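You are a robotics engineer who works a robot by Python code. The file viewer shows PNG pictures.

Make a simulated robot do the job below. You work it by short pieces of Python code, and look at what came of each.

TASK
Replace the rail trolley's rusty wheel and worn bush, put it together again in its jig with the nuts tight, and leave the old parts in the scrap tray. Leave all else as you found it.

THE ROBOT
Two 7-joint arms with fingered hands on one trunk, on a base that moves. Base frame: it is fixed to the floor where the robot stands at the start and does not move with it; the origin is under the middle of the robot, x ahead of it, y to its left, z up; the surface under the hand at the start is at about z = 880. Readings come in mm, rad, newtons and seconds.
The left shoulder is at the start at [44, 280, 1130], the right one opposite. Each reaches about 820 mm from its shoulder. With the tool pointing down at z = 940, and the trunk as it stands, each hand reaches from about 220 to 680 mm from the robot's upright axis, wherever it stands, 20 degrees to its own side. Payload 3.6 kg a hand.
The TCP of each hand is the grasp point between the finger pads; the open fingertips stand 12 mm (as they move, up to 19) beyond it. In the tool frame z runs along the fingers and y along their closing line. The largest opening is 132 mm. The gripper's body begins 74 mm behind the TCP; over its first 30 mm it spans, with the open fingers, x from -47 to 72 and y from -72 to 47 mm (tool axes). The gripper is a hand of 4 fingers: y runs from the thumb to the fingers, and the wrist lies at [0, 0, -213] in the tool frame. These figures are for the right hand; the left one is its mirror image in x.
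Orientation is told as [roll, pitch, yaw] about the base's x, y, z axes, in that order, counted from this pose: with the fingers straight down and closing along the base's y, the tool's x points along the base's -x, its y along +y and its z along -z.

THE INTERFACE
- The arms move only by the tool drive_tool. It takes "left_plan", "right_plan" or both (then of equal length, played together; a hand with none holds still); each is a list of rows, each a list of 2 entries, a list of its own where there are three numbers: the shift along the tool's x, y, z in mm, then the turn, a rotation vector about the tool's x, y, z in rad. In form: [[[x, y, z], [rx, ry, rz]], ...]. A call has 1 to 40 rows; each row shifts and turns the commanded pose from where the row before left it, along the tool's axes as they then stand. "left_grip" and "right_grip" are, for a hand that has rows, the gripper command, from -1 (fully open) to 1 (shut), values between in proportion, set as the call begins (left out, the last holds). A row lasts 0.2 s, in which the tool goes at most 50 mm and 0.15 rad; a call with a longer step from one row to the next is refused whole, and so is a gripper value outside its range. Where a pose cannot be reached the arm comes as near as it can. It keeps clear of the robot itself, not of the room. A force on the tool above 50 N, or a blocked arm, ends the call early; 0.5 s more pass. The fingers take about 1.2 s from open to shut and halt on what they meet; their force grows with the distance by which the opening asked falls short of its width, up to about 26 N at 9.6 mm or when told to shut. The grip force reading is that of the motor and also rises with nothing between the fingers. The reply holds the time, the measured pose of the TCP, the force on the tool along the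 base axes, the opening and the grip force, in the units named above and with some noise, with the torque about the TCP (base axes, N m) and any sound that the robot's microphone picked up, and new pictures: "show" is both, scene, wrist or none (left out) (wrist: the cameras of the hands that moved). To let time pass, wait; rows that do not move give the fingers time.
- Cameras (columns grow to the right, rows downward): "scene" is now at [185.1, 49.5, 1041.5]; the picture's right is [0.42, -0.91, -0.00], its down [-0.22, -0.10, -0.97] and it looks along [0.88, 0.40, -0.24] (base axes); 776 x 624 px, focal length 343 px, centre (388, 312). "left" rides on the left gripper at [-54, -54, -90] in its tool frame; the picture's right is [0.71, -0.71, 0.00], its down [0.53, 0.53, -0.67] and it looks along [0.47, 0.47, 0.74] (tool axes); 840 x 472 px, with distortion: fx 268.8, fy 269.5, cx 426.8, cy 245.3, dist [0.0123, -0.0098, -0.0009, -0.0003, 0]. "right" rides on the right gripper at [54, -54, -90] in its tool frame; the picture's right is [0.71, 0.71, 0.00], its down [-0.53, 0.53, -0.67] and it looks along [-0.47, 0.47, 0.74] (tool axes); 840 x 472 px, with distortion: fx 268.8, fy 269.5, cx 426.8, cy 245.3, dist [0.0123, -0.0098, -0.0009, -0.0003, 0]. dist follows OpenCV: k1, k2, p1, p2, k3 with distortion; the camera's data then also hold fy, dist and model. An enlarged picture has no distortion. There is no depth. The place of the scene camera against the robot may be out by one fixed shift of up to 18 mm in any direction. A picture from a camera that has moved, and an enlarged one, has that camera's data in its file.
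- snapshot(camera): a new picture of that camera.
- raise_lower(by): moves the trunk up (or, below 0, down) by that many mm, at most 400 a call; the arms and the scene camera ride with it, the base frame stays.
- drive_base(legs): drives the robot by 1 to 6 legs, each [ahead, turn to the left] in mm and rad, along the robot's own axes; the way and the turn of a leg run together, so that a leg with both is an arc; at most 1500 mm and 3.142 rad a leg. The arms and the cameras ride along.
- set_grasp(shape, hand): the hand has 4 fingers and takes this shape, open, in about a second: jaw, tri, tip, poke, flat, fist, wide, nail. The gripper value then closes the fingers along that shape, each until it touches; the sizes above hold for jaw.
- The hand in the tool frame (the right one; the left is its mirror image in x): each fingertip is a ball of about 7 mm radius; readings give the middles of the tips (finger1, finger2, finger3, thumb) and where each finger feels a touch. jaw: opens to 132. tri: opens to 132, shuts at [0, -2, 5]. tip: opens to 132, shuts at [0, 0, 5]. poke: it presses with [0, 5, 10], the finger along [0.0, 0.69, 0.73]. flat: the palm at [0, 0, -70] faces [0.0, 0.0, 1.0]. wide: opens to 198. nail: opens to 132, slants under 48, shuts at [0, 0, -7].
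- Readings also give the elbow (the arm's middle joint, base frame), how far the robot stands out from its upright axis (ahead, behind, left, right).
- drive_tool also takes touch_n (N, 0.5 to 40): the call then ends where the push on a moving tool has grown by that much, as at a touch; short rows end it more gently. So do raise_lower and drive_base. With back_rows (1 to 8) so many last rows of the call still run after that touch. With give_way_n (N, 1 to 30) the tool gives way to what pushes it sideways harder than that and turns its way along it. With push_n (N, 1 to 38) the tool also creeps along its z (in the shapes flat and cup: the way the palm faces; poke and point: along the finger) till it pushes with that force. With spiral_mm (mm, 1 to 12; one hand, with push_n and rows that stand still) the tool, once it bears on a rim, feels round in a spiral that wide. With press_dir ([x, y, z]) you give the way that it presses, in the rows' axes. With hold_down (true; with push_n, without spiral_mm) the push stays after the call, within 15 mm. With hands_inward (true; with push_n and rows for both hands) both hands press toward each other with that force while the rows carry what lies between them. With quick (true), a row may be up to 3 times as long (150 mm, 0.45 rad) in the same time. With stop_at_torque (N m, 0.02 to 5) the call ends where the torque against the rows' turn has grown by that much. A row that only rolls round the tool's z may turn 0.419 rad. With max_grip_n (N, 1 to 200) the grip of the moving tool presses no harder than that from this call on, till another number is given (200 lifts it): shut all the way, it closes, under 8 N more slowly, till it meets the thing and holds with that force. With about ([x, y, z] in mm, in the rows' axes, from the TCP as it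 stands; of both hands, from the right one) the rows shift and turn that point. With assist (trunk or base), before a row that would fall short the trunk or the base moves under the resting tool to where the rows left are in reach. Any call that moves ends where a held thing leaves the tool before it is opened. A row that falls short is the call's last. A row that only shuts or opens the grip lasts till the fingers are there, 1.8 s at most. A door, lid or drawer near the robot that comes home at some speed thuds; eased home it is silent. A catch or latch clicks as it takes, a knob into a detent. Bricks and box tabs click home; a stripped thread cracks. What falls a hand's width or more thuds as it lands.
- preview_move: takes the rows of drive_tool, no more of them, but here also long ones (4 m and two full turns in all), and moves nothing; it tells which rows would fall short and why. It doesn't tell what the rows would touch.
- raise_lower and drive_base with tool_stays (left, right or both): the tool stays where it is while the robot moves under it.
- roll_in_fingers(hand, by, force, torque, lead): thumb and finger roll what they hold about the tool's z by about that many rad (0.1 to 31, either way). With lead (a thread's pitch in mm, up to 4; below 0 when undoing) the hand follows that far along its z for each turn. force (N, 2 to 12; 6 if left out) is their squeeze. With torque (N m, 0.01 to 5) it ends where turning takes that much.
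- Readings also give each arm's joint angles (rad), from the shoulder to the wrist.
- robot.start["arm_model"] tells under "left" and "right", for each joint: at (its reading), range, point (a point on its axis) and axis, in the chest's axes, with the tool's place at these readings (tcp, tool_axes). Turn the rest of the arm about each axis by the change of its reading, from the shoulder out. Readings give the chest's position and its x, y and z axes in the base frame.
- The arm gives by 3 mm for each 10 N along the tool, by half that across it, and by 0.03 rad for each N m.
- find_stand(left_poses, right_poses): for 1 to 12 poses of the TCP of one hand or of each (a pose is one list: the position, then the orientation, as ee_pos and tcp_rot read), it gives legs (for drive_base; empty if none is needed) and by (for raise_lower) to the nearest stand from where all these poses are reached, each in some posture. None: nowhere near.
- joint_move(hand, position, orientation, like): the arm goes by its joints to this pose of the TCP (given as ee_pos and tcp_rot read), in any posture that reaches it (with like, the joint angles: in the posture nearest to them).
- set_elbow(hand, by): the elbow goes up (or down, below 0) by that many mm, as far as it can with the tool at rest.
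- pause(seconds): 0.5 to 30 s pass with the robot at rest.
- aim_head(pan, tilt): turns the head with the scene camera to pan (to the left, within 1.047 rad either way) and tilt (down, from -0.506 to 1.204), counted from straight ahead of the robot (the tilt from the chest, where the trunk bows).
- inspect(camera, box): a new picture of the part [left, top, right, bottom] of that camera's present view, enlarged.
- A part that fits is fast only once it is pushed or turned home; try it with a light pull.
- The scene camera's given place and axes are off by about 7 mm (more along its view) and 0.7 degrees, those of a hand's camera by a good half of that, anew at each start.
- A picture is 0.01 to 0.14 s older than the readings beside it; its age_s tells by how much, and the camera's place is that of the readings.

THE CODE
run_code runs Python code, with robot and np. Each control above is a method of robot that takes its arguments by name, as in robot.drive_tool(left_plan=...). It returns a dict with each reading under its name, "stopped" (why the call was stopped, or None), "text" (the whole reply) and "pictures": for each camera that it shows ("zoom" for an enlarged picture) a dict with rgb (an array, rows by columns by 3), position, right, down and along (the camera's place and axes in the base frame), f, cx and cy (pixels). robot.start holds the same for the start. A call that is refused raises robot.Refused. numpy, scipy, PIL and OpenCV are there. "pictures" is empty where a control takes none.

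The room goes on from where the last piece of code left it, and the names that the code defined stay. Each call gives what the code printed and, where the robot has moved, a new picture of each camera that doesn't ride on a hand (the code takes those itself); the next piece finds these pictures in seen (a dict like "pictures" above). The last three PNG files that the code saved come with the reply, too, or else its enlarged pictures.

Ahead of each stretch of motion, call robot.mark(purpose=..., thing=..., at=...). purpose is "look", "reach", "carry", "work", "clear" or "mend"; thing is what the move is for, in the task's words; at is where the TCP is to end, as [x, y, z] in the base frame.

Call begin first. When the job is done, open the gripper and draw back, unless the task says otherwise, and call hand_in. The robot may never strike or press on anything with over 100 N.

Request:
begin()

```text
The code runs in /workdir/runs/start0.
time_s: 0.0
left_ee_pos: [295.6, 383.8, 1111.1]
left_tcp_rot: [0.0, 0.001, -0.001]
left_force: [-0.3, -0.7, -0.4]
left_moment: [0.04, -0.02, 0.01]
left_grip_width: 131.8
left_finger_force: 0.1
left_shape: jaw
left_fingertips: [[-73.3, 0.6, 5.5], [-1.0, 72.9, 5.5], [73.0, -0.2, 4.5], [0.0, -73.1, 4.4]]
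left_joint angles: [0.897, 1.625, -0.161, 2.164, -1.051, 2.011, -0.614]
left_elbow: [125.5, 577.5, 1190.0]
right_ee_pos: [416.7, 41.5, 1146.1]
right_tcp_rot: [0.001, 0.002, 0.0]
right_force: [0.8, 0.3, 0.0]
right_moment: [-0.01, 0.0, 0.01]
right_grip_width: 131.7
right_finger_force: 0.0
right_shape: jaw
right_fingertips: [[71.6, -0.2, 5.2], [-0.2, 72.3, 5.2], [-72.1, -0.5, 4.2], [0.0, -73.3, 5.0]]
right_joint angles: [1.89, 0.258, -0.871, 1.18, 1.677, -2.011, -0.18]
right_elbow: [342.3, -207.0, 1234.6]
trunk travel left (down, up): [-400.0, 276.0]
robot x, y, heading: [3.1, 0.9, -0.002]
stands out: [497.0, 250.0, 643.0, 348.0]
chest position: [8.7, -0.5, 1123.4]
chest axes: [[0.9992, 0.0, -0.0388], [0.0, 1.0, -0.0001], [0.0388, 0.0001, 0.9992]]
head pan, tilt: [0.429, 0.241]
at 0 s; pictures: scene
```

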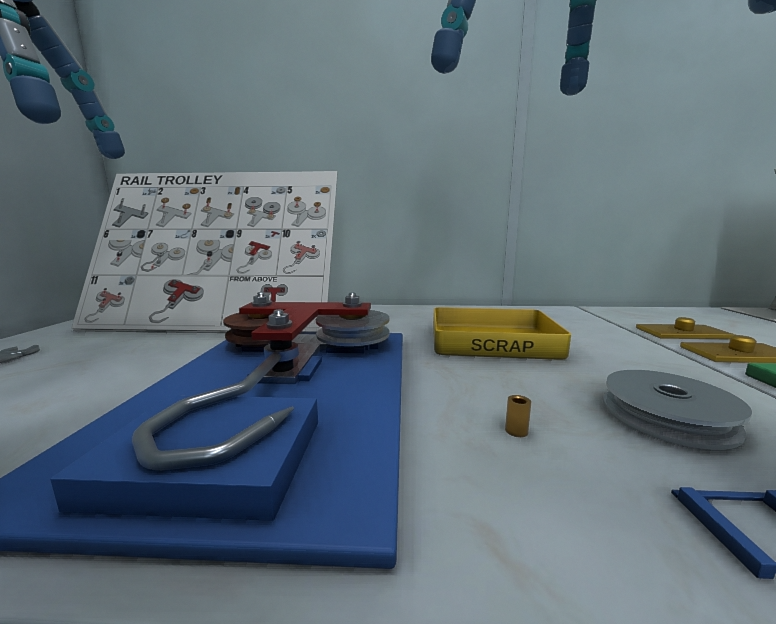

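```python
print(robot.start.keys())
print(robot.start['arm_model'])
r=robot.inspect(camera='scene',box=[70,165,345,335])
print(r['text'])
print({k:v for k,v in r['pictures']['zoom'].items() if k!='rgb'}, r['pictures']['zoom']['rgb'].shape)
r=robot.inspect(camera='scene',box=[210,270,400,400])
r=robot.inspect(camera='scene',box=[420,290,776,590])
```

```text
dict_keys(['stopped', 'text', 'time_s', 'left_ee_pos', 'left_tcp_rot', 'left_force', 'left_moment', 'left_grip_width', 'left_finger_force', 'left_shape', 'left_fingertips', 'left_joint angles', 'left_elbow', 'right_ee_pos', 'right_tcp_rot', 'right_force', 'right_moment', 'right_grip_width', 'right_finger_force', 'right_shape', 'right_fingertips', 'right_joint angles', 'right_elbow', 'trunk travel left (down, up)', 'robot x, y, heading', 'stands out', 'chest position', 'chest axes', 'head pan, tilt', 'pictures', 'arm_model'])
{'left': {'at': [0.89797, 1.62473, -0.16144, 2.16368, -1.05139, 2.01114, -0.61436], 'range': [[-1.15192, 2.96706], [-0.40143, 2.56563], [-2.56563, 2.56563], [0.03491, 2.51327], [-2.86234, 2.86234], [-2.00713, 2.00713], [-3.00197, 3.00197]], 'point': [[19.0, 214.5, 1.5], [34.8, 280.3, 8.7], [52.6, 371.2, 22.0], [115.7, 576.5, 71.4], [178.8, 528.0, 126.3], [277.5, 383.2, 213.7], [279.7, 383.2, 158.8]], 'axis': [[0.0002, -0.9553, -0.2956], [0.6227, -0.2312, 0.7476], [-0.1904, -0.9714, -0.1418], [0.649, -0.0162, -0.7606], [-0.5045, 0.7392, -0.4462], [0.8165, 0.5764, 0.0318], [-0.0388, 0.0, 0.9992]], 'slides': [False, False, False, False, False, False, False], 'tcp': [285.8, 383.2, 1.0], 'tool_axes': [[-0.9992, 0.0, -0.0388], [0.0, 1.0, 0.0], [0.0388, 0.0, -0.9992]]}, 'right': {'at': [1.89054, 0.25901, -0.87162, 1.18072, 1.67796, -2.01062, -0.18029], 'range': [[-1.15192, 2.96706], [-0.40143, 2.56563],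 [-2.56563, 2.56563], [0.03491, 2.51327], [-2.86234, 2.86234], [-2.00713, 2.00713], [-3.00197, 3.00197]], 'point': [[19.0, -214.7, 1.5], [38.1, -274.9, 26.7], [126.9, -262.5, 53.7], [327.2, -207.2, 126.9], [368.8, -131.7, 170.6], [397.3, 42.6, 255.2], [399.5, 42.6, 200.3]], 'axis': [[-0.0002, -0.9554, 0.2955], [0.315, -0.2805, -0.9067], [0.9483, 0.1319, 0.2886], [-0.2162, -0.3973, 0.8919], [0.1458, 0.8901, 0.4318], [0.983, -0.1796, 0.0384], [0.039, 0.0, -0.9992]], 'slides': [False, False, False, False, False, False, False], 'tcp': [405.6, 42.6, 42.5], 'tool_axes': [[-0.9992, 0.0002, -0.039], [0.0002, 1.0, 0.0], [0.039, 0.0, -0.9992]]}}
2.82 times; it has an f, cx and cy of its own
{'position': array([ 185.1,   49.5, 1041.5]), 'right': array([ 4.156e-01, -9.096e-01, -3.000e-04]), 'down': array([-0.2178, -0.0992, -0.9709]), 'along': array([ 0.8831,  0.4036, -0.2394]), 'f': 968.4, 'cx': 897.3, 'cy': 487.0, 'age_s': 0.042} (624, 776, 3)
at 0 s; pictures: 002_zoom.png, 003_zoom.png, 004_zoom.png
```

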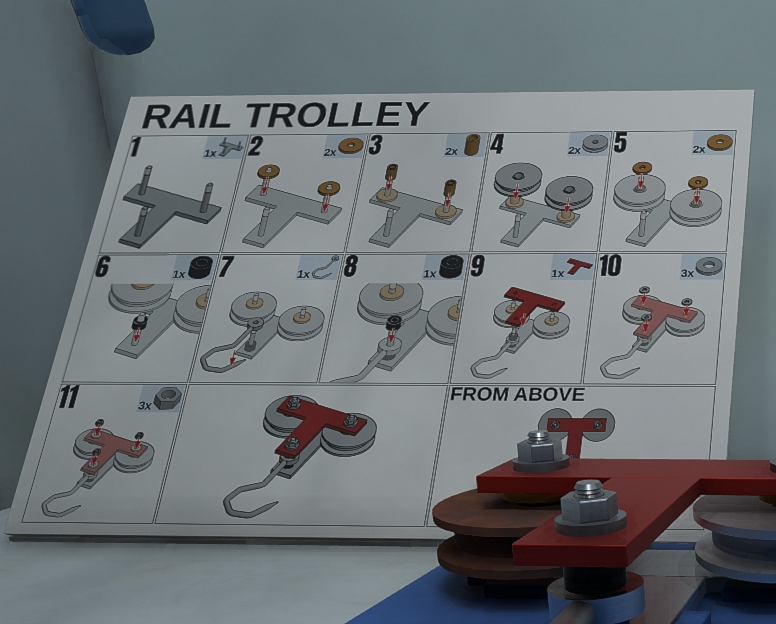

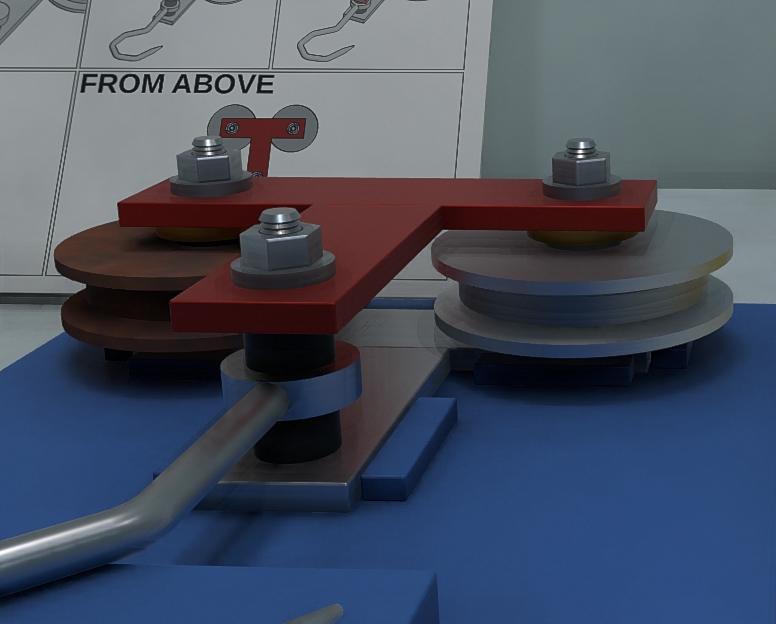

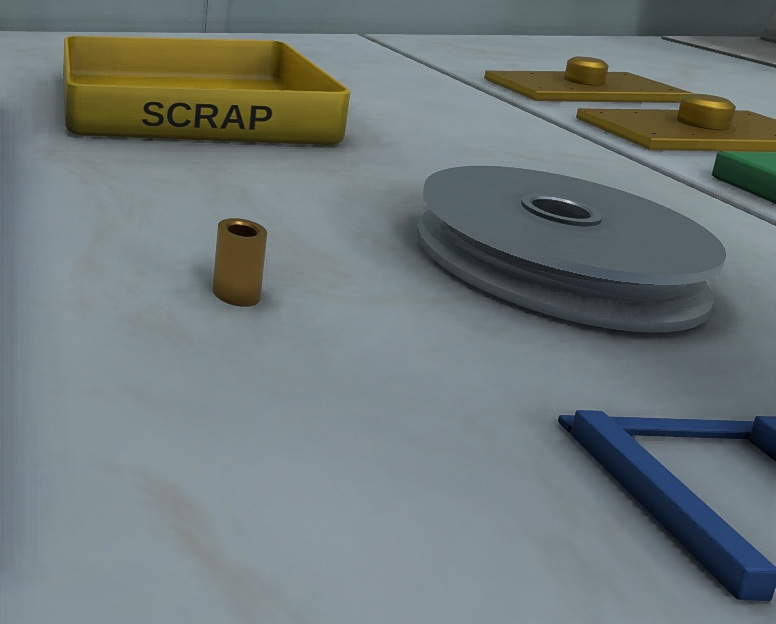

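```python
from PIL import Image
import cv2, json, pickle
def save(p,name):
    Image.fromarray(np.asarray(p['rgb']).astype(np.uint8)).save(name)
def meta(p):
    return {k:(np.round(v,4).tolist() if isinstance(v,np.ndarray) else v) for k,v in p.items() if k!='rgb'}
P={}
r=robot.snapshot(camera='left'); P['l0']=r['pictures']['left']; print(meta(P['l0']))
r=robot.snapshot(camera='right'); P['r0']=r['pictures']['right']; print(meta(P['r0']))
P['s0']=robot.start['pictures']['scene']
save(P['l0'],'l0.png'); save(P['r0'],'r0.png')
r=robot.inspect(camera='scene',box=[195,180,345,280]); save(r['pictures']['zoom'],'z.png')
```

```text
{'position': [350.0, 329.4, 1200.6], 'right': [-0.7068, -0.7074, 0.0019], 'down': [-0.5252, 0.5266, 0.6685], 'along': [-0.4739, 0.4716, -0.7437], 'f': 268.8, 'cx': 426.8, 'cy': 245.3, 'fy': 269.5, 'dist': [0.0123, -0.0098, -0.0009, -0.0003, 0.0], 'model': 'radial', 'age_s': 0.045}
{'position': [363.2, -11.8, 1237.5], 'right': [-0.7066, 0.7076, -0.0003], 'down': [0.5264, 0.5259, 0.6681], 'along': [0.4728, 0.472, -0.7441], 'f': 268.8, 'cx': 426.8, 'cy': 245.3, 'fy': 269.5, 'dist': [0.0123, -0.0098, -0.0009, -0.0003, 0.0], 'model': 'radial', 'age_s': 0.039}
at 0 s; pictures: l0.png, r0.png, z.png
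```

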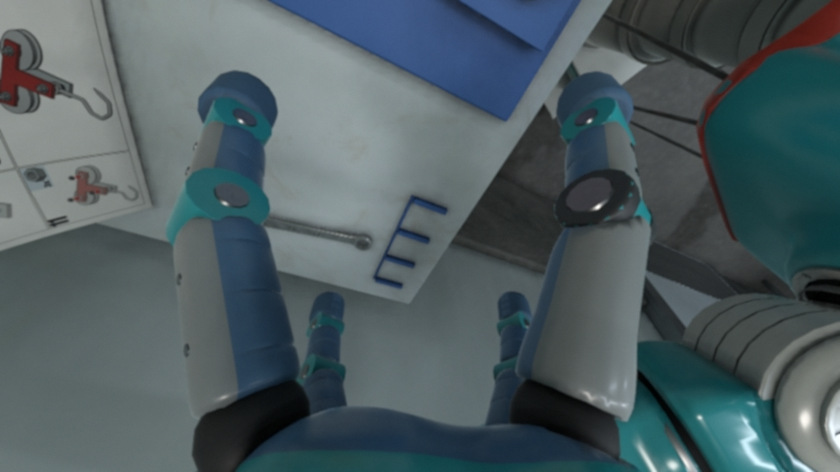

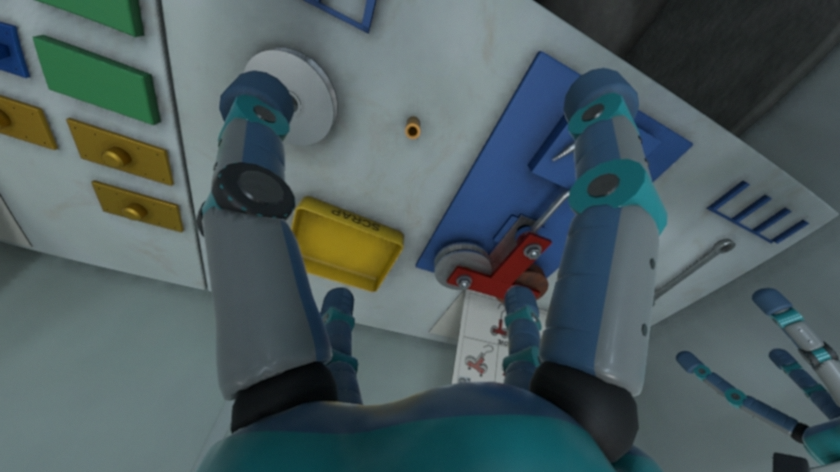

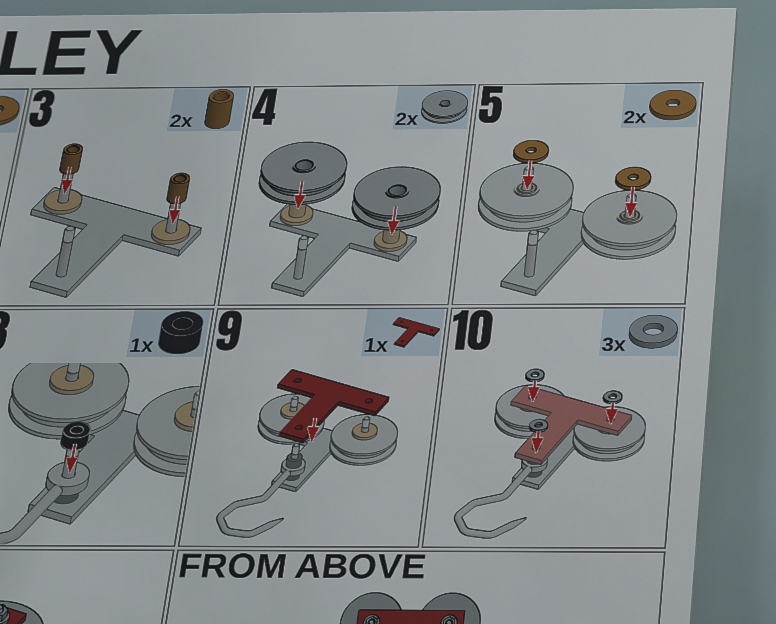

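```python
r=robot.inspect(camera='left',box=[240,170,480,320]); P['lz0']=r['pictures']['zoom']; save(P['lz0'],'a.png')
r=robot.inspect(camera='right',box=[400,190,600,330]); P['rz0']=r['pictures']['zoom']; save(P['rz0'],'b.png')
r=robot.inspect(camera='right',box=[620,150,840,330]); P['rz1']=r['pictures']['zoom']; save(P['rz1'],'c.png')
for k in ['lz0','rz0','rz1']: print(meta(P[k]),P[k]['rgb'].shape)
```

```text
{'position': [350.0, 329.4, 1200.6], 'right': [-0.7068, -0.7074, 0.0019], 'down': [-0.5252, 0.5266, 0.6685], 'along': [-0.4739, 0.4716, -0.7437], 'f': 853.6, 'cx': 630.9, 'cy': 238.0, 'age_s': 0.045} (475, 840, 3)
{'position': [363.2, -11.8, 1237.5], 'right': [-0.7066, 0.7076, -0.0003], 'down': [0.5264, 0.5259, 0.6681], 'along': [0.4728, 0.472, -0.7441], 'f': 914.1, 'cx': 171.6, 'cy': 187.2, 'age_s': 0.039} (475, 840, 3)
{'position': [363.2, -11.8, 1237.5], 'right': [-0.7066, 0.7076, -0.0003], 'down': [0.5264, 0.5259, 0.6681], 'along': [0.4728, 0.472, -0.7441], 'f': 683.4, 'cx': -371.2, 'cy': 249.3, 'age_s': 0.039} (475, 840, 3)
at 0 s; pictures: a.png, b.png, c.png
```

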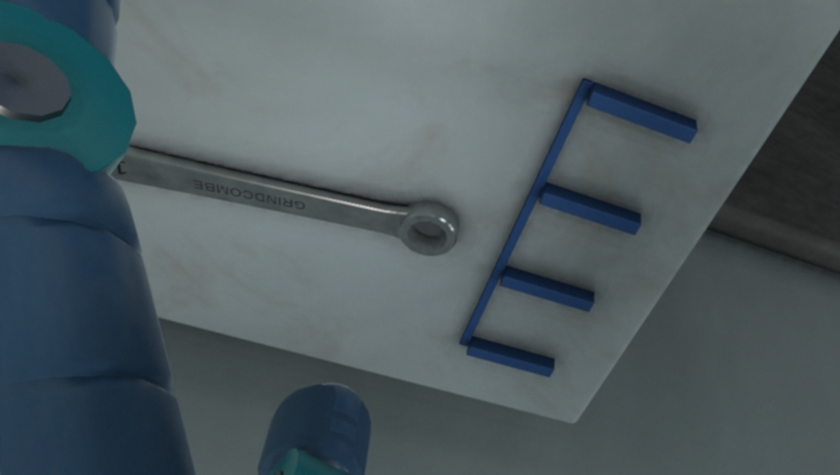

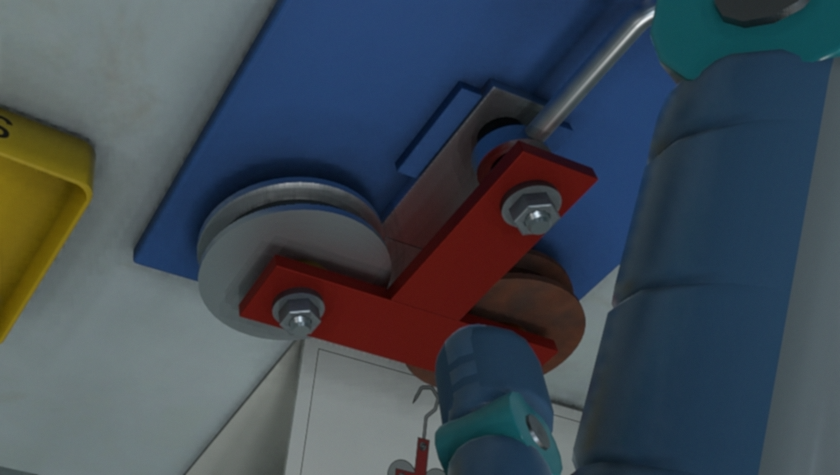

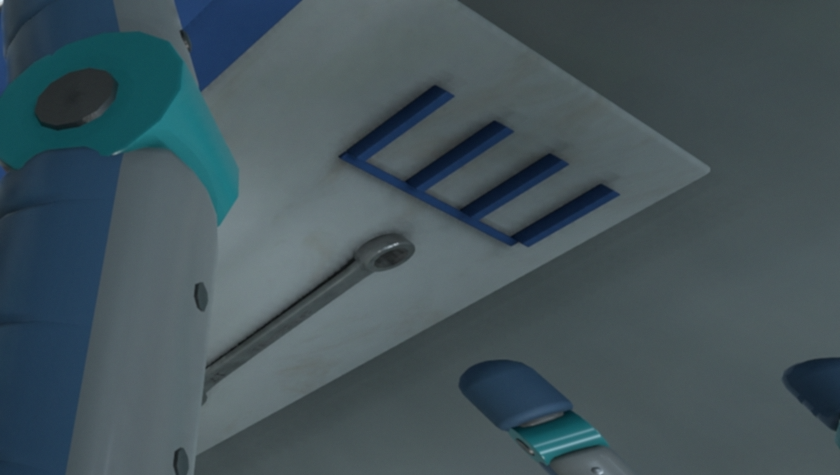

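```python
def ray(p,u,v):
    f=p['f']; fy=p.get('fy',f)
    if 'dist' in p:
        K=np.array([[f,0,p['cx']],[0,fy,p['cy']],[0,0,1.]])
        x,y=cv2.undistortPoints(np.array([[[u,v]]],float),K,np.array(p['dist'],float))[0,0]
    else:
        x,y=(u-p['cx'])/f,(v-p['cy'])/fy
    d=np.array(p['along'])+x*np.array(p['right'])+y*np.array(p['down'])
    return np.array(p['position'],float),d/np.linalg.norm(d)
def onz(p,u,v,z):
    o,d=ray(p,u,v); return o+d*(z-o[2])/d[2]
def proj(p,X):
    X=np.atleast_2d(np.array(X,float))-np.array(p['position'])
    c=np.stack([X@np.array(p['right']),X@np.array(p['down']),X@np.array(p['along'])],1)
    f=p['f']; fy=p.get('fy',f)
    K=np.array([[f,0,p['cx']],[0,fy,p['cy']],[0,0,1.]])
    uv,_=cv2.projectPoints(c,np.zeros(3),np.zeros(3),K,np.array(p.get('dist',[0,0,0,0,0]),float))
    return uv.reshape(-1,2) if len(X)>1 else uv.reshape(2)
def tri(obs):
    A=np.zeros((3,3));b=np.zeros(3);R=[]
    for p,u,v in obs:
        o,d=ray(p,u,v);M=np.eye(3)-np.outer(d,d);A+=M;b+=M@o;R.append((o,M))
    X=np.linalg.solve(A,b)
    return X,[round(float(np.linalg.norm(M@(X-o))),1) for o,M in R]
np.set_printoptions(precision=1,suppress=True)
s=P['s0']
print('bush top',tri([(s,518.5,398),(P['r0'],413,131)]))
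print('nut R top',tri([(s,351.5,294),(P['rz0'],298,325)]))
print('nut C top',tri([(s,278.5,311),(P['rz0'],537,219)]))
print('ring',tri([(P['lz0'],429,232),(P['rz1'],388,255)]))
print('table corner',tri([(P['lz0'],576,422),(P['rz1'],710,169)]))
print('rack corner',tri([(P['lz0'],584,80),(P['rz1'],339,157)]))
print('jig corner front right',tri([(s,397,555),(P['r0'],540,51)]))
print('jig corner front left',tri([(P['l0'],505,120),(P['r0'],692,144)]))
print('jig corner rear right',tri([(s,402,333),(P['r0'],416,266)]))
print('wheel',onz(s,672,389,900), 'nutL', onz(s,261,293,930))
for n,(u,v) in dict(tray1=(435,354),tray2=(568,359),rack=(673,492),rack2=(765,575),spanner=(30,352)).items(): print(n,onz(s,u,v,880))
```

```text
bush top (array([454.9,  57.5, 909.2]), [1.0, 1.0])
nut R top (array([560.8, 271.8, 957.7]), [1.1, 1.1])
nut C top (array([443.3, 287.2, 959.8]), [0.9, 0.9])
ring (array([215. , 607. , 874.4]), [2.8, 2.8])
table corner (array([ 40.2, 689.1, 859.5]), [1.3, 1.3])
rack corner (array([219.2, 486.9, 870.5]), [2.1, 2.1])
jig corner front right (array([306.1,  99.8, 889.8]), [0.3, 0.3])
jig corner front left (array([215. , 336.3, 880.6]), [2.4, 2.4])
jig corner rear right (array([635.3, 232. , 889.6]), [0.6, 0.6])
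wheel [549.5 -65.4 900. ] nutL [630.6 497.6 930. ]
tray1 [596.8 169.8 880. ]
tray2 [649.5  11.8 880. ]
rack [425.3 -37.6 880. ]
rack2 [377.6 -60.8 880. ]
spanner [379.6 664.3 880. ]
at 0 s; pictures: none, as the robot has not moved
```

```python
robot.mark(purpose='look',thing='rail trolley and spanner',at=[296,384,1241])
r=robot.raise_lower(by=130); print(r['text'])
r=robot.aim_head(pan=0.85,tilt=0.6); P['s1']=r['pictures']['scene']; print(meta(P['s1']))
r=robot.snapshot(camera='left'); P['l1']=r['pictures']['left']; save(P['l1'],'a.png')
r=robot.snapshot(camera='right'); P['r1']=r['pictures']['right']; save(P['r1'],'b.png')
```

```text
time_s: 2.2
left_ee_pos: [294.9, 382.3, 1239.3]
left_tcp_rot: [0.0, 0.002, -0.001]
left_force: [-1.4, -0.4, -0.3]
left_moment: [0.0, 0.0, 0.04]
left_grip_width: 131.8
left_finger_force: 0.0
left_shape: jaw
left_fingertips: [[-73.3, 0.6, 5.5], [-1.0, 72.9, 5.5], [73.0, -0.2, 4.5], [0.0, -73.1, 4.4]]
left_joint angles: [0.916, 1.602, -0.225, 2.15, -1.072, 2.009, -0.62]
left_elbow: [124.4, 577.1, 1321.7]
right_ee_pos: [416.3, 42.7, 1276.4]
right_tcp_rot: [0.001, 0.003, 0.0]
right_force: [0.9, -0.5, -0.5]
right_moment: [0.01, 0.02, 0.01]
right_grip_width: 131.7
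right_finger_force: 0.1
right_shape: jaw
right_fingertips: [[71.6, -0.2, 5.2], [-0.2, 72.3, 5.2], [-72.1, -0.5, 4.2], [0.0, -73.3, 5.0]]
right_joint angles: [1.859, 0.241, -0.871, 1.15, 1.662, -2.009, -0.209]
right_elbow: [331.7, -203.9, 1364.6]
trunk travel left (down, up): [-530.0, 146.0]
robot x, y, heading: [3.1, 0.9, -0.002]
stands out: [497.0, 250.0, 643.0, 348.0]
chest position: [3.9, 0.5, 1252.7]
chest axes: [[1.0, 0.0, -0.0069], [0.0, 1.0, -0.0001], [0.0069, 0.0001, 1.0]]
head pan, tilt: [0.429, 0.241]
{'position': [148.7, 82.8, 1132.5], 'right': [0.7512, -0.66, -0.0005], 'down': [-0.3731, -0.424, -0.8253], 'along': [0.5445, 0.6202, -0.5647], 'f': 343.2, 'cx': 388.0, 'cy': 312.0, 'age_s': 0.034}
at 3 s; pictures: scene, a.png, b.png
```

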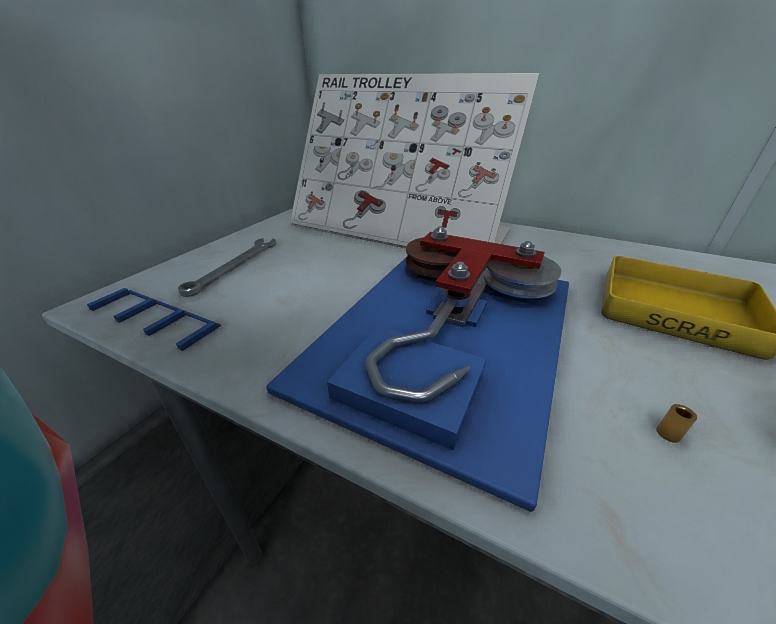

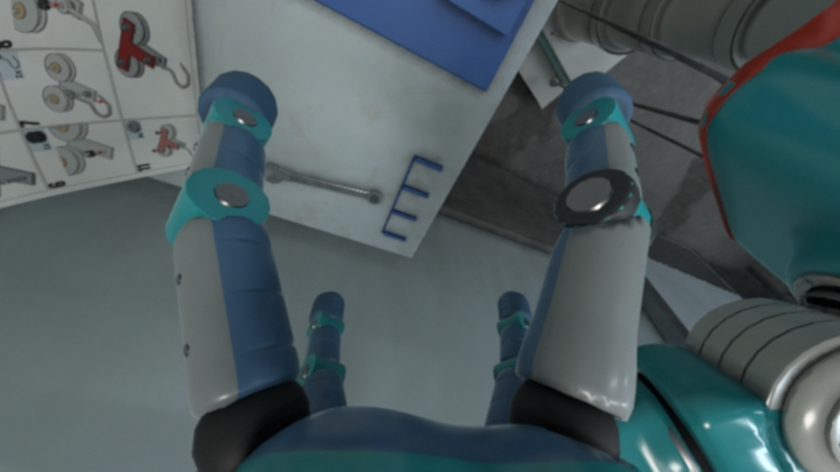

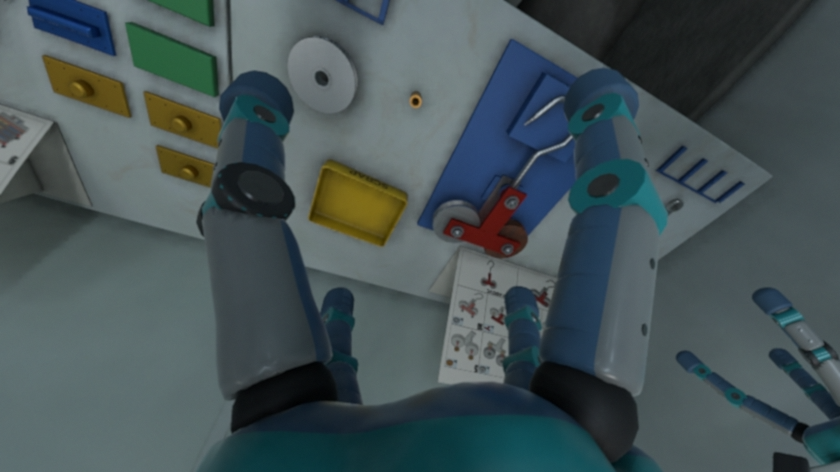

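```python
def zoom(cam,box,key,fn=None):
    r=robot.inspect(camera=cam,box=[int(round(b)) for b in box]); P[key]=r['pictures']['zoom']
    if fn: save(P[key],fn)
    return P[key]
zoom('scene',[160,215,290,319],'s1_sp','a.png')
zoom('scene',[395,200,575,345],'s1_tr','b.png')
zoom('right',[410,160,590,262],'r1_tr','c.png')
```

```text
at 3 s; pictures: a.png, b.png, c.png
```

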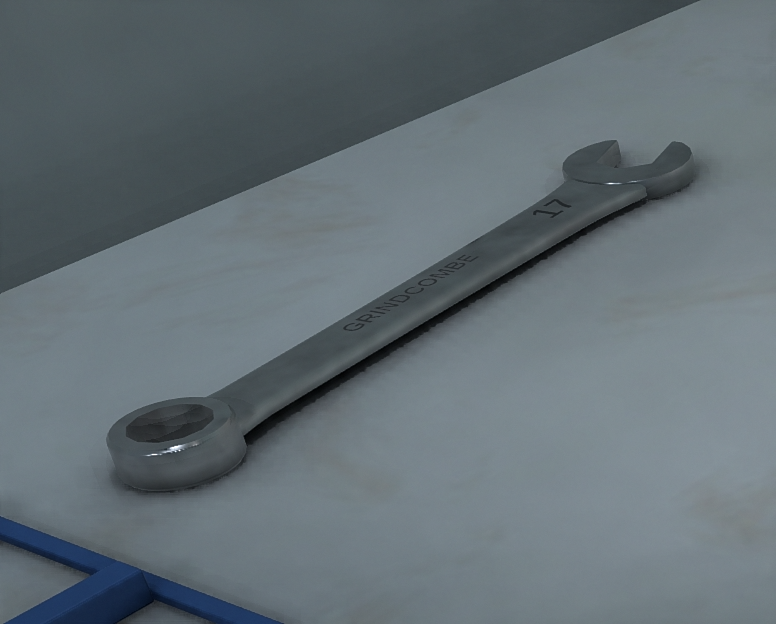

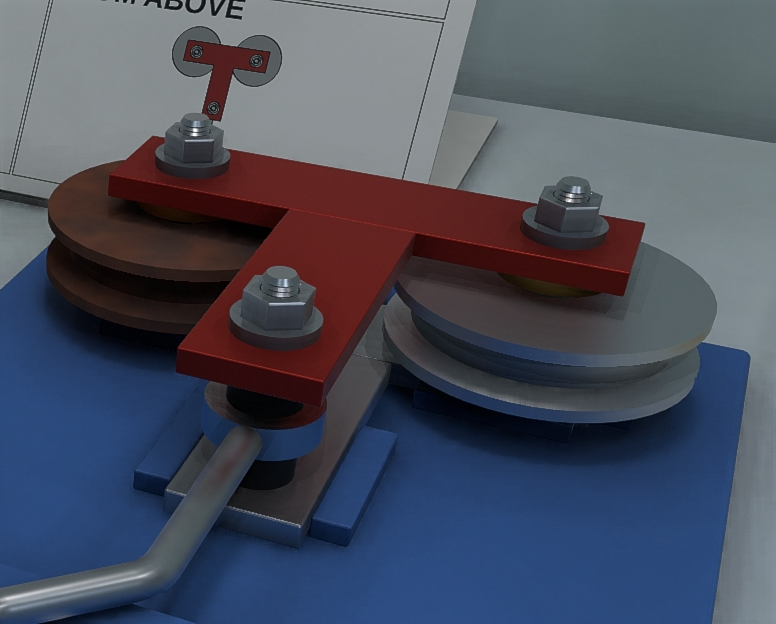

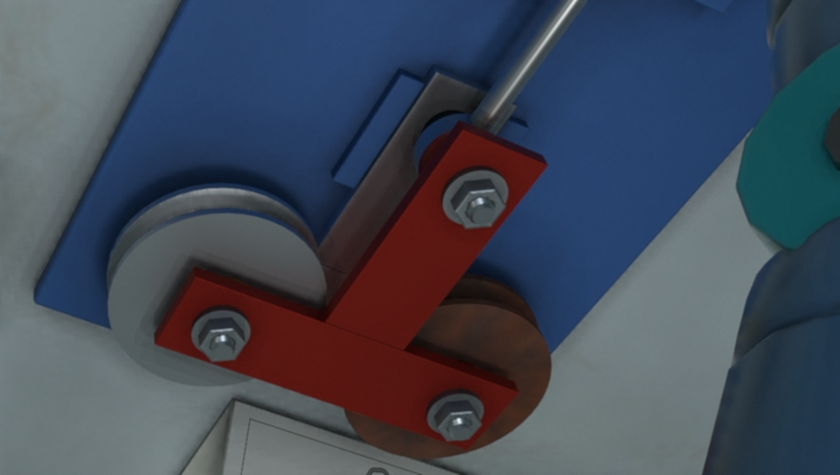

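```python
zoom('left',[255,140,455,252],'l1_sp','a.png')
zoom('right',[260,0,480,124],'r1_new','b.png')
zoom('scene',[75,265,235,365],'s1_rack','c.png')
```

```text
at 3 s; pictures: a.png, b.png, c.png
```

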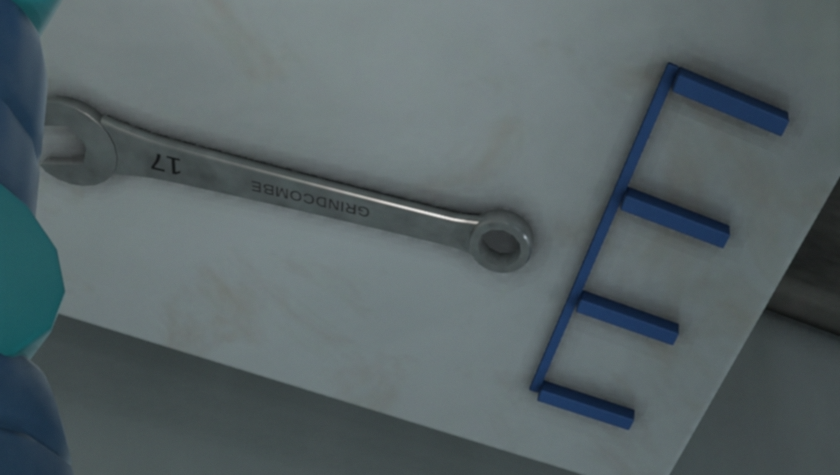

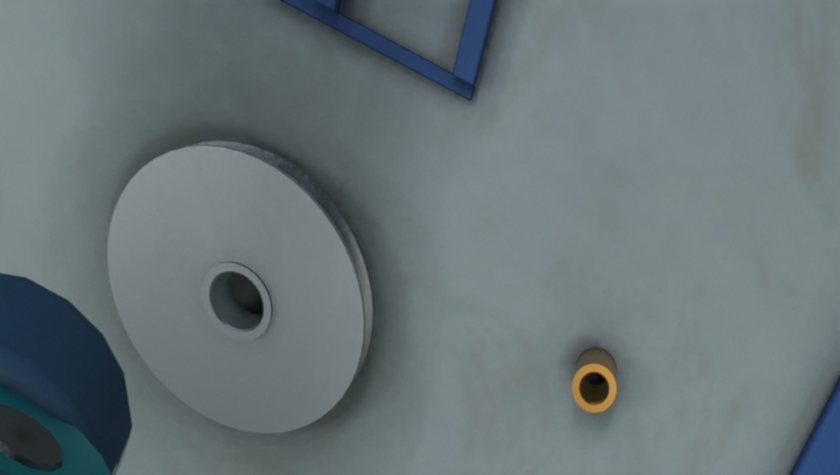

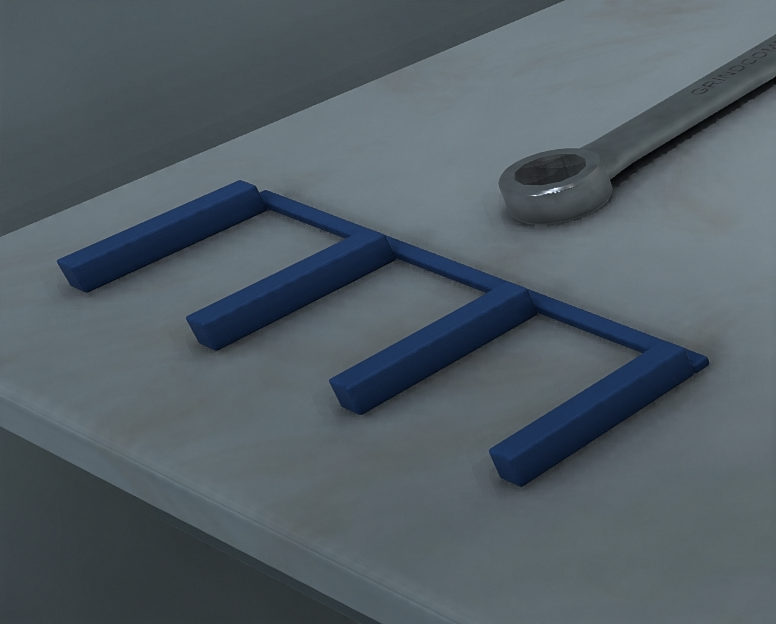

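```python
from scipy.optimize import least_squares
from scipy.spatial.transform import Rotation as Rot
zoom('scene',[255,370,555,520],'s1_jig','a.png')
zoom('right',[440,215,530,266],'r1_tr2','b.png')
zoom('scene',[640,380,720,450],'s1_bush','c.png')
obs={
'pBL':[('s1_tr',153,137),('r1_tr',475,448)],
'pFL':[('s1_tr',109,176),('r1_tr',516,388),('rz0',557,348)],
'pBR':[('s1_tr',645,223),('r1_tr',155,342),('rz0',240,314)],
'pFR':[('s1_tr',627,274),('r1_tr',193,277),('rz0',277,264)],
'pIL':[('s1_tr',288,210),('r1_tr',407,349),('rz0',459,320)],
'pIR':[('s1_tr',415,234),('r1_tr',327,321),('rz0',391,298)],
'pSL':[('s1_tr',178,349),('r1_tr',547,163),('rz0',597,177)],
'pSR':[('s1_tr',324,380),('r1_tr',461,129),('rz0',523,148)],
'L':[('s1_tr',195,119),('r1_tr',460,427),('s0',261.3,292.8)],
'R':[('s1_tr',574,183),('r1_tr',220,347),('rz0',298,326),('s0',351.8,293.3)],
'C':[('s1_tr',281,272),('r1_tr',481,212),('rz0',538,220),('s0',278.4,310.6)],
'ring':[('s1_sp',170,420),('l1_sp',501,245),('lz0',429,236)],
'bush':[('s0',518.7,398.5),('r1_new',594,388),('r0',413,131),('s1',683.5,412)],
'wheel':[('s0',672,389.3),('r1_new',237,300)],
'rk1':[('s1_rack',709,359),('l1_sp',669,63),('lz0',584,79),('rz1',339,157)],
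'jFR':[('s1',535.5,504),('s0',397,555),('r0',540,52),('r1',511,39.5)],
'jFL':[('s1',267,389),('l0',505,120),('l1',486.5,90),('r0',692,144)],
'jBR':[('s1_tr',749,351),('r1_tr',35,299),('rz0',134,260),('s0',402.5,333)],
'tc':[('s1',42,314),('l1',412.5,256.5),('lz0',576,422),('rz1',710,169),('r1',773,176)],
}
def camof(k): return {'s':'scene','l':'left','r':'right'}[k[0]]
CAL={c:np.zeros(6) for c in ['scene','left','right']}; CAL['shift']=np.zeros(3)
def corr(p,cam,cal=None):
    cal=cal or CAL
    e=cal[cam]; M=np.stack([p['right'],p['down'],p['along']],1).astype(float)
    U,_,Vt=np.linalg.svd(M); M=U@Vt
    M2=M@Rot.from_rotvec(e[3:]).as_matrix()
    q=dict(p); q['position']=np.array(p['position'])+M@e[:3]+(cal['shift'] if cam=='scene' else 0)
    q['right'],q['down'],q['along']=M2.T
    return q
names=list(obs)
X0=np.array([tri([(P[k],u,v) for k,u,v in obs[n]])[0] for n in names])
def unpack(x):
    return {'scene':x[0:6],'left':x[6:12],'right':x[12:18],'shift':x[18:21]},x[21:].reshape(-1,3)
def res(x):
    cal,X=unpack(x); out=[]; C={}
    for n,Xi in zip(names,X):
        for k,u,v in obs[n]:
            if k not in C: C[k]=corr(P[k],camof(k),cal)
            out+=list((proj(C[k],Xi)-[u,v])/(0.5+P[k]['f']/700))
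    out+=list(cal['scene']/[4,4,6,.008,.008,.008])+list(cal['left']/[2.5,2.5,3,.005,.005,.005])+list(cal['right']/[2.5,2.5,3,.005,.005,.005])+list(cal['shift']/8)
    d=dict(zip(names,X))
    zs=[d[n][2] for n in names if n[0]=='p']; out+=list((zs-np.mean(zs))/0.2)
    zs=[d[n][2] for n in 'LRC']; out+=list((zs-np.mean(zs))/0.2)
    zs=[d[n][2] for n in ['jFR','jFL','jBR']]; out+=list((zs-np.mean(zs))/0.5)
    return np.array(out)
sol=least_squares(res,np.r_[np.zeros(21),X0.ravel()])
cal,X=unpack(sol.x); print(np.sqrt(np.mean(sol.fun**2)))
for k in cal: print(k,cal[k][:3],np.degrees(cal[k][3:]))
G=dict(zip(names,X))
for n in names: print(n,G[n])
CAL.update(cal)
d=lambda a,b: round(float(np.linalg.norm(G[a]-G[b])),1)
print(d('L','R'),d('L','C'),d('R','C'),d('pBL','pBR'),d('pBR','pFR'),d('pSL','pSR'),d('pSL','pIL'))
v=G['L']-G['R']; print(np.degrees(np.arctan2(v[1],v[0]))-90); v=G['jBR']-G['jFR']; print(np.degrees(np.arctan2(v[1],v[0])))
```

```text
0.5872992978367145
scene [-2.9  4.  -8.2] [-0.   0.3  0.2]
left [ 2.6 -0.1  1.5] [-0.2  0.4  0.2]
right [-0.3  1.9  1.2] [0.1 0.1 0.3]
shift [7.2 2.8 2.8] []
pBL [525.8 411.1 943. ]
pFL [490.5 395.6 943. ]
pBR [587.1 258.9 943. ]
pFR [551.2 245.  943. ]
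pIL [512.8 340.  943. ]
pIR [527.4 302.5 943. ]
pSL [418.6 301.9 943. ]
pSR [433.3 265.3 943. ]
L [516.2 382.4 959.5]
R [561.1 271.3 959.4]
C [445.8 291.  959.5]
ring [218.7 591.5 890. ]
bush [456.5  58.4 907.1]
wheel [532.3 -61.1 905.2]
rk1 [221.4 479.  880.2]
jFR [306.8 103.  887.4]
jFL [215.4 333.3 887.3]
jBR [639.1 233.8 887.7]
tc [ 53.4 665.2 877.6]
119.8 115.3 117.0 164.1 38.6 39.4 101.6
22.023537000771725
21.482921820287093
at 3 s; pictures: a.png, b.png, c.png
```

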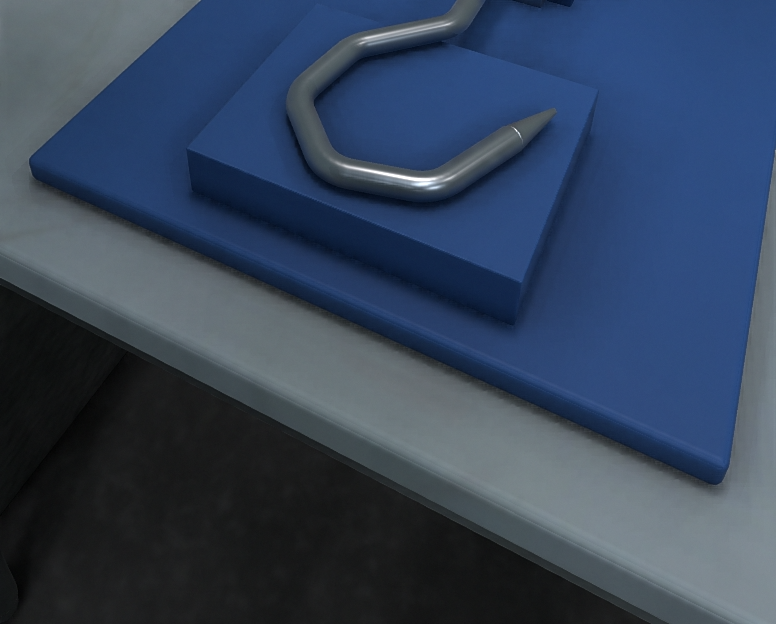

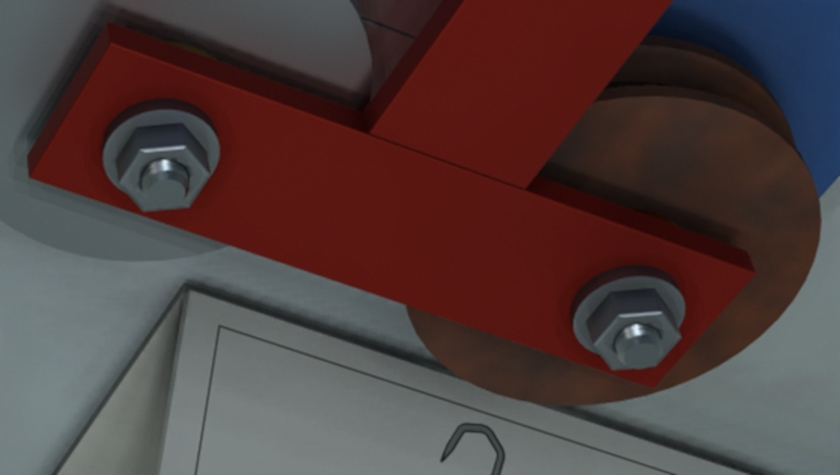

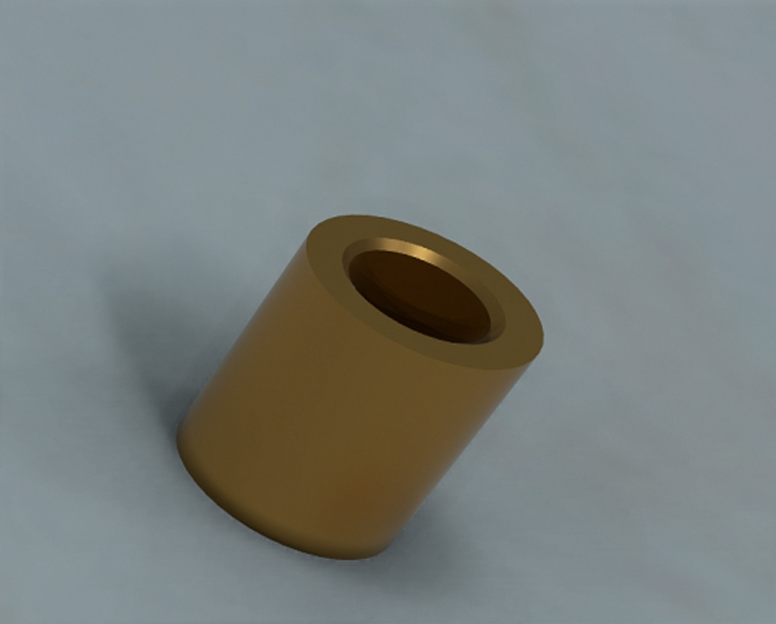

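```python
def CP(k): return corr(P[k],camof(k))
def zat(p,u,v,xy):
    o,d=ray(p,u,v); t=((np.array(xy[:2])-o[:2])@d[:2])/(d[:2]@d[:2]); return (o+t*d)
p=CP('s1_tr')
print('plate bottom',zat(p,177,372,G['pSL']),zat(p,322,403,G['pSR']),zat(p,624,295,G['pFR']))
print('new wheel rim pts',[onz(CP('r1_new'),u,v,904) for u,v in [(108,250),(364,315),(270,433),(200,146)]])
print('spanner',onz(CP('s1_sp'),170,420,890),onz(CP('s1_sp'),633,160,887),onz(CP('l1_sp'),70,142,887),onz(CP('l1_sp'),300,197,886))
s=CP('s1')
for n,(u,v,z) in dict(trayFL=(610,281,912),trayBL=(614,256,912),trayBR=(759,280,912),cardL=(291,223,880),cardR=(497,258,880),hooktip=(470,368,915)).items(): print(n,onz(s,u,v,z))
rr=CP('r1')
for u,v in [(325,160),(408,195),(384,245),(308,220)]: print('tray rim',onz(rr,u,v,912))
print('card', onz(rr,460,248,880), tri([(s,540,73),(rr,439,382)]),tri([(s,319,75),(CP('s0'),116,173)]))
zoom('scene',[440,252,480,286],'s1_C','a.png')
zoom('scene',[420,222,460,254],'s1_L','b.png')
zoom('scene',[170,270,210,302],'s1_ring','c.png')
```

```text
plate bottom [418.8 301.7 935.9] [433.6 264.9 936.8] [551.4 244.4 935.5]
new wheel rim pts [array([ 552.5, -104.5,  904. ]), array([502.1, -23.4, 904. ]), array([566. , -26.3, 904. ]), array([499.5, -95.6, 904. ])]
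spanner [218.5 591.6 890. ] [374.9 673.3 887. ] [378.9 681.1 887. ] [296.2 636.4 886. ]
trayFL [634.5 183.2 912. ]
trayBL [721.1 209.5 912. ]
trayBR [785.7  51.7 912. ]
cardL [465.4 748.4 880. ]
cardR [644.9 358.3 880. ]
hooktip [358.3 203.7 915. ]
tray rim [636.5   7.8 912. ]
tray rim [585.8 159.2 912. ]
tray rim [720.5 207.8 912. ]
tray rim [777.2  51.3 912. ]
card [622.1 362.  880. ] (array([ 754. ,  409.6, 1142.5]), [2.2, 2.2]) (array([ 590.4,  780.2, 1139.8]), [0.5, 0.5])
at 3 s; pictures: a.png, b.png, c.png
```

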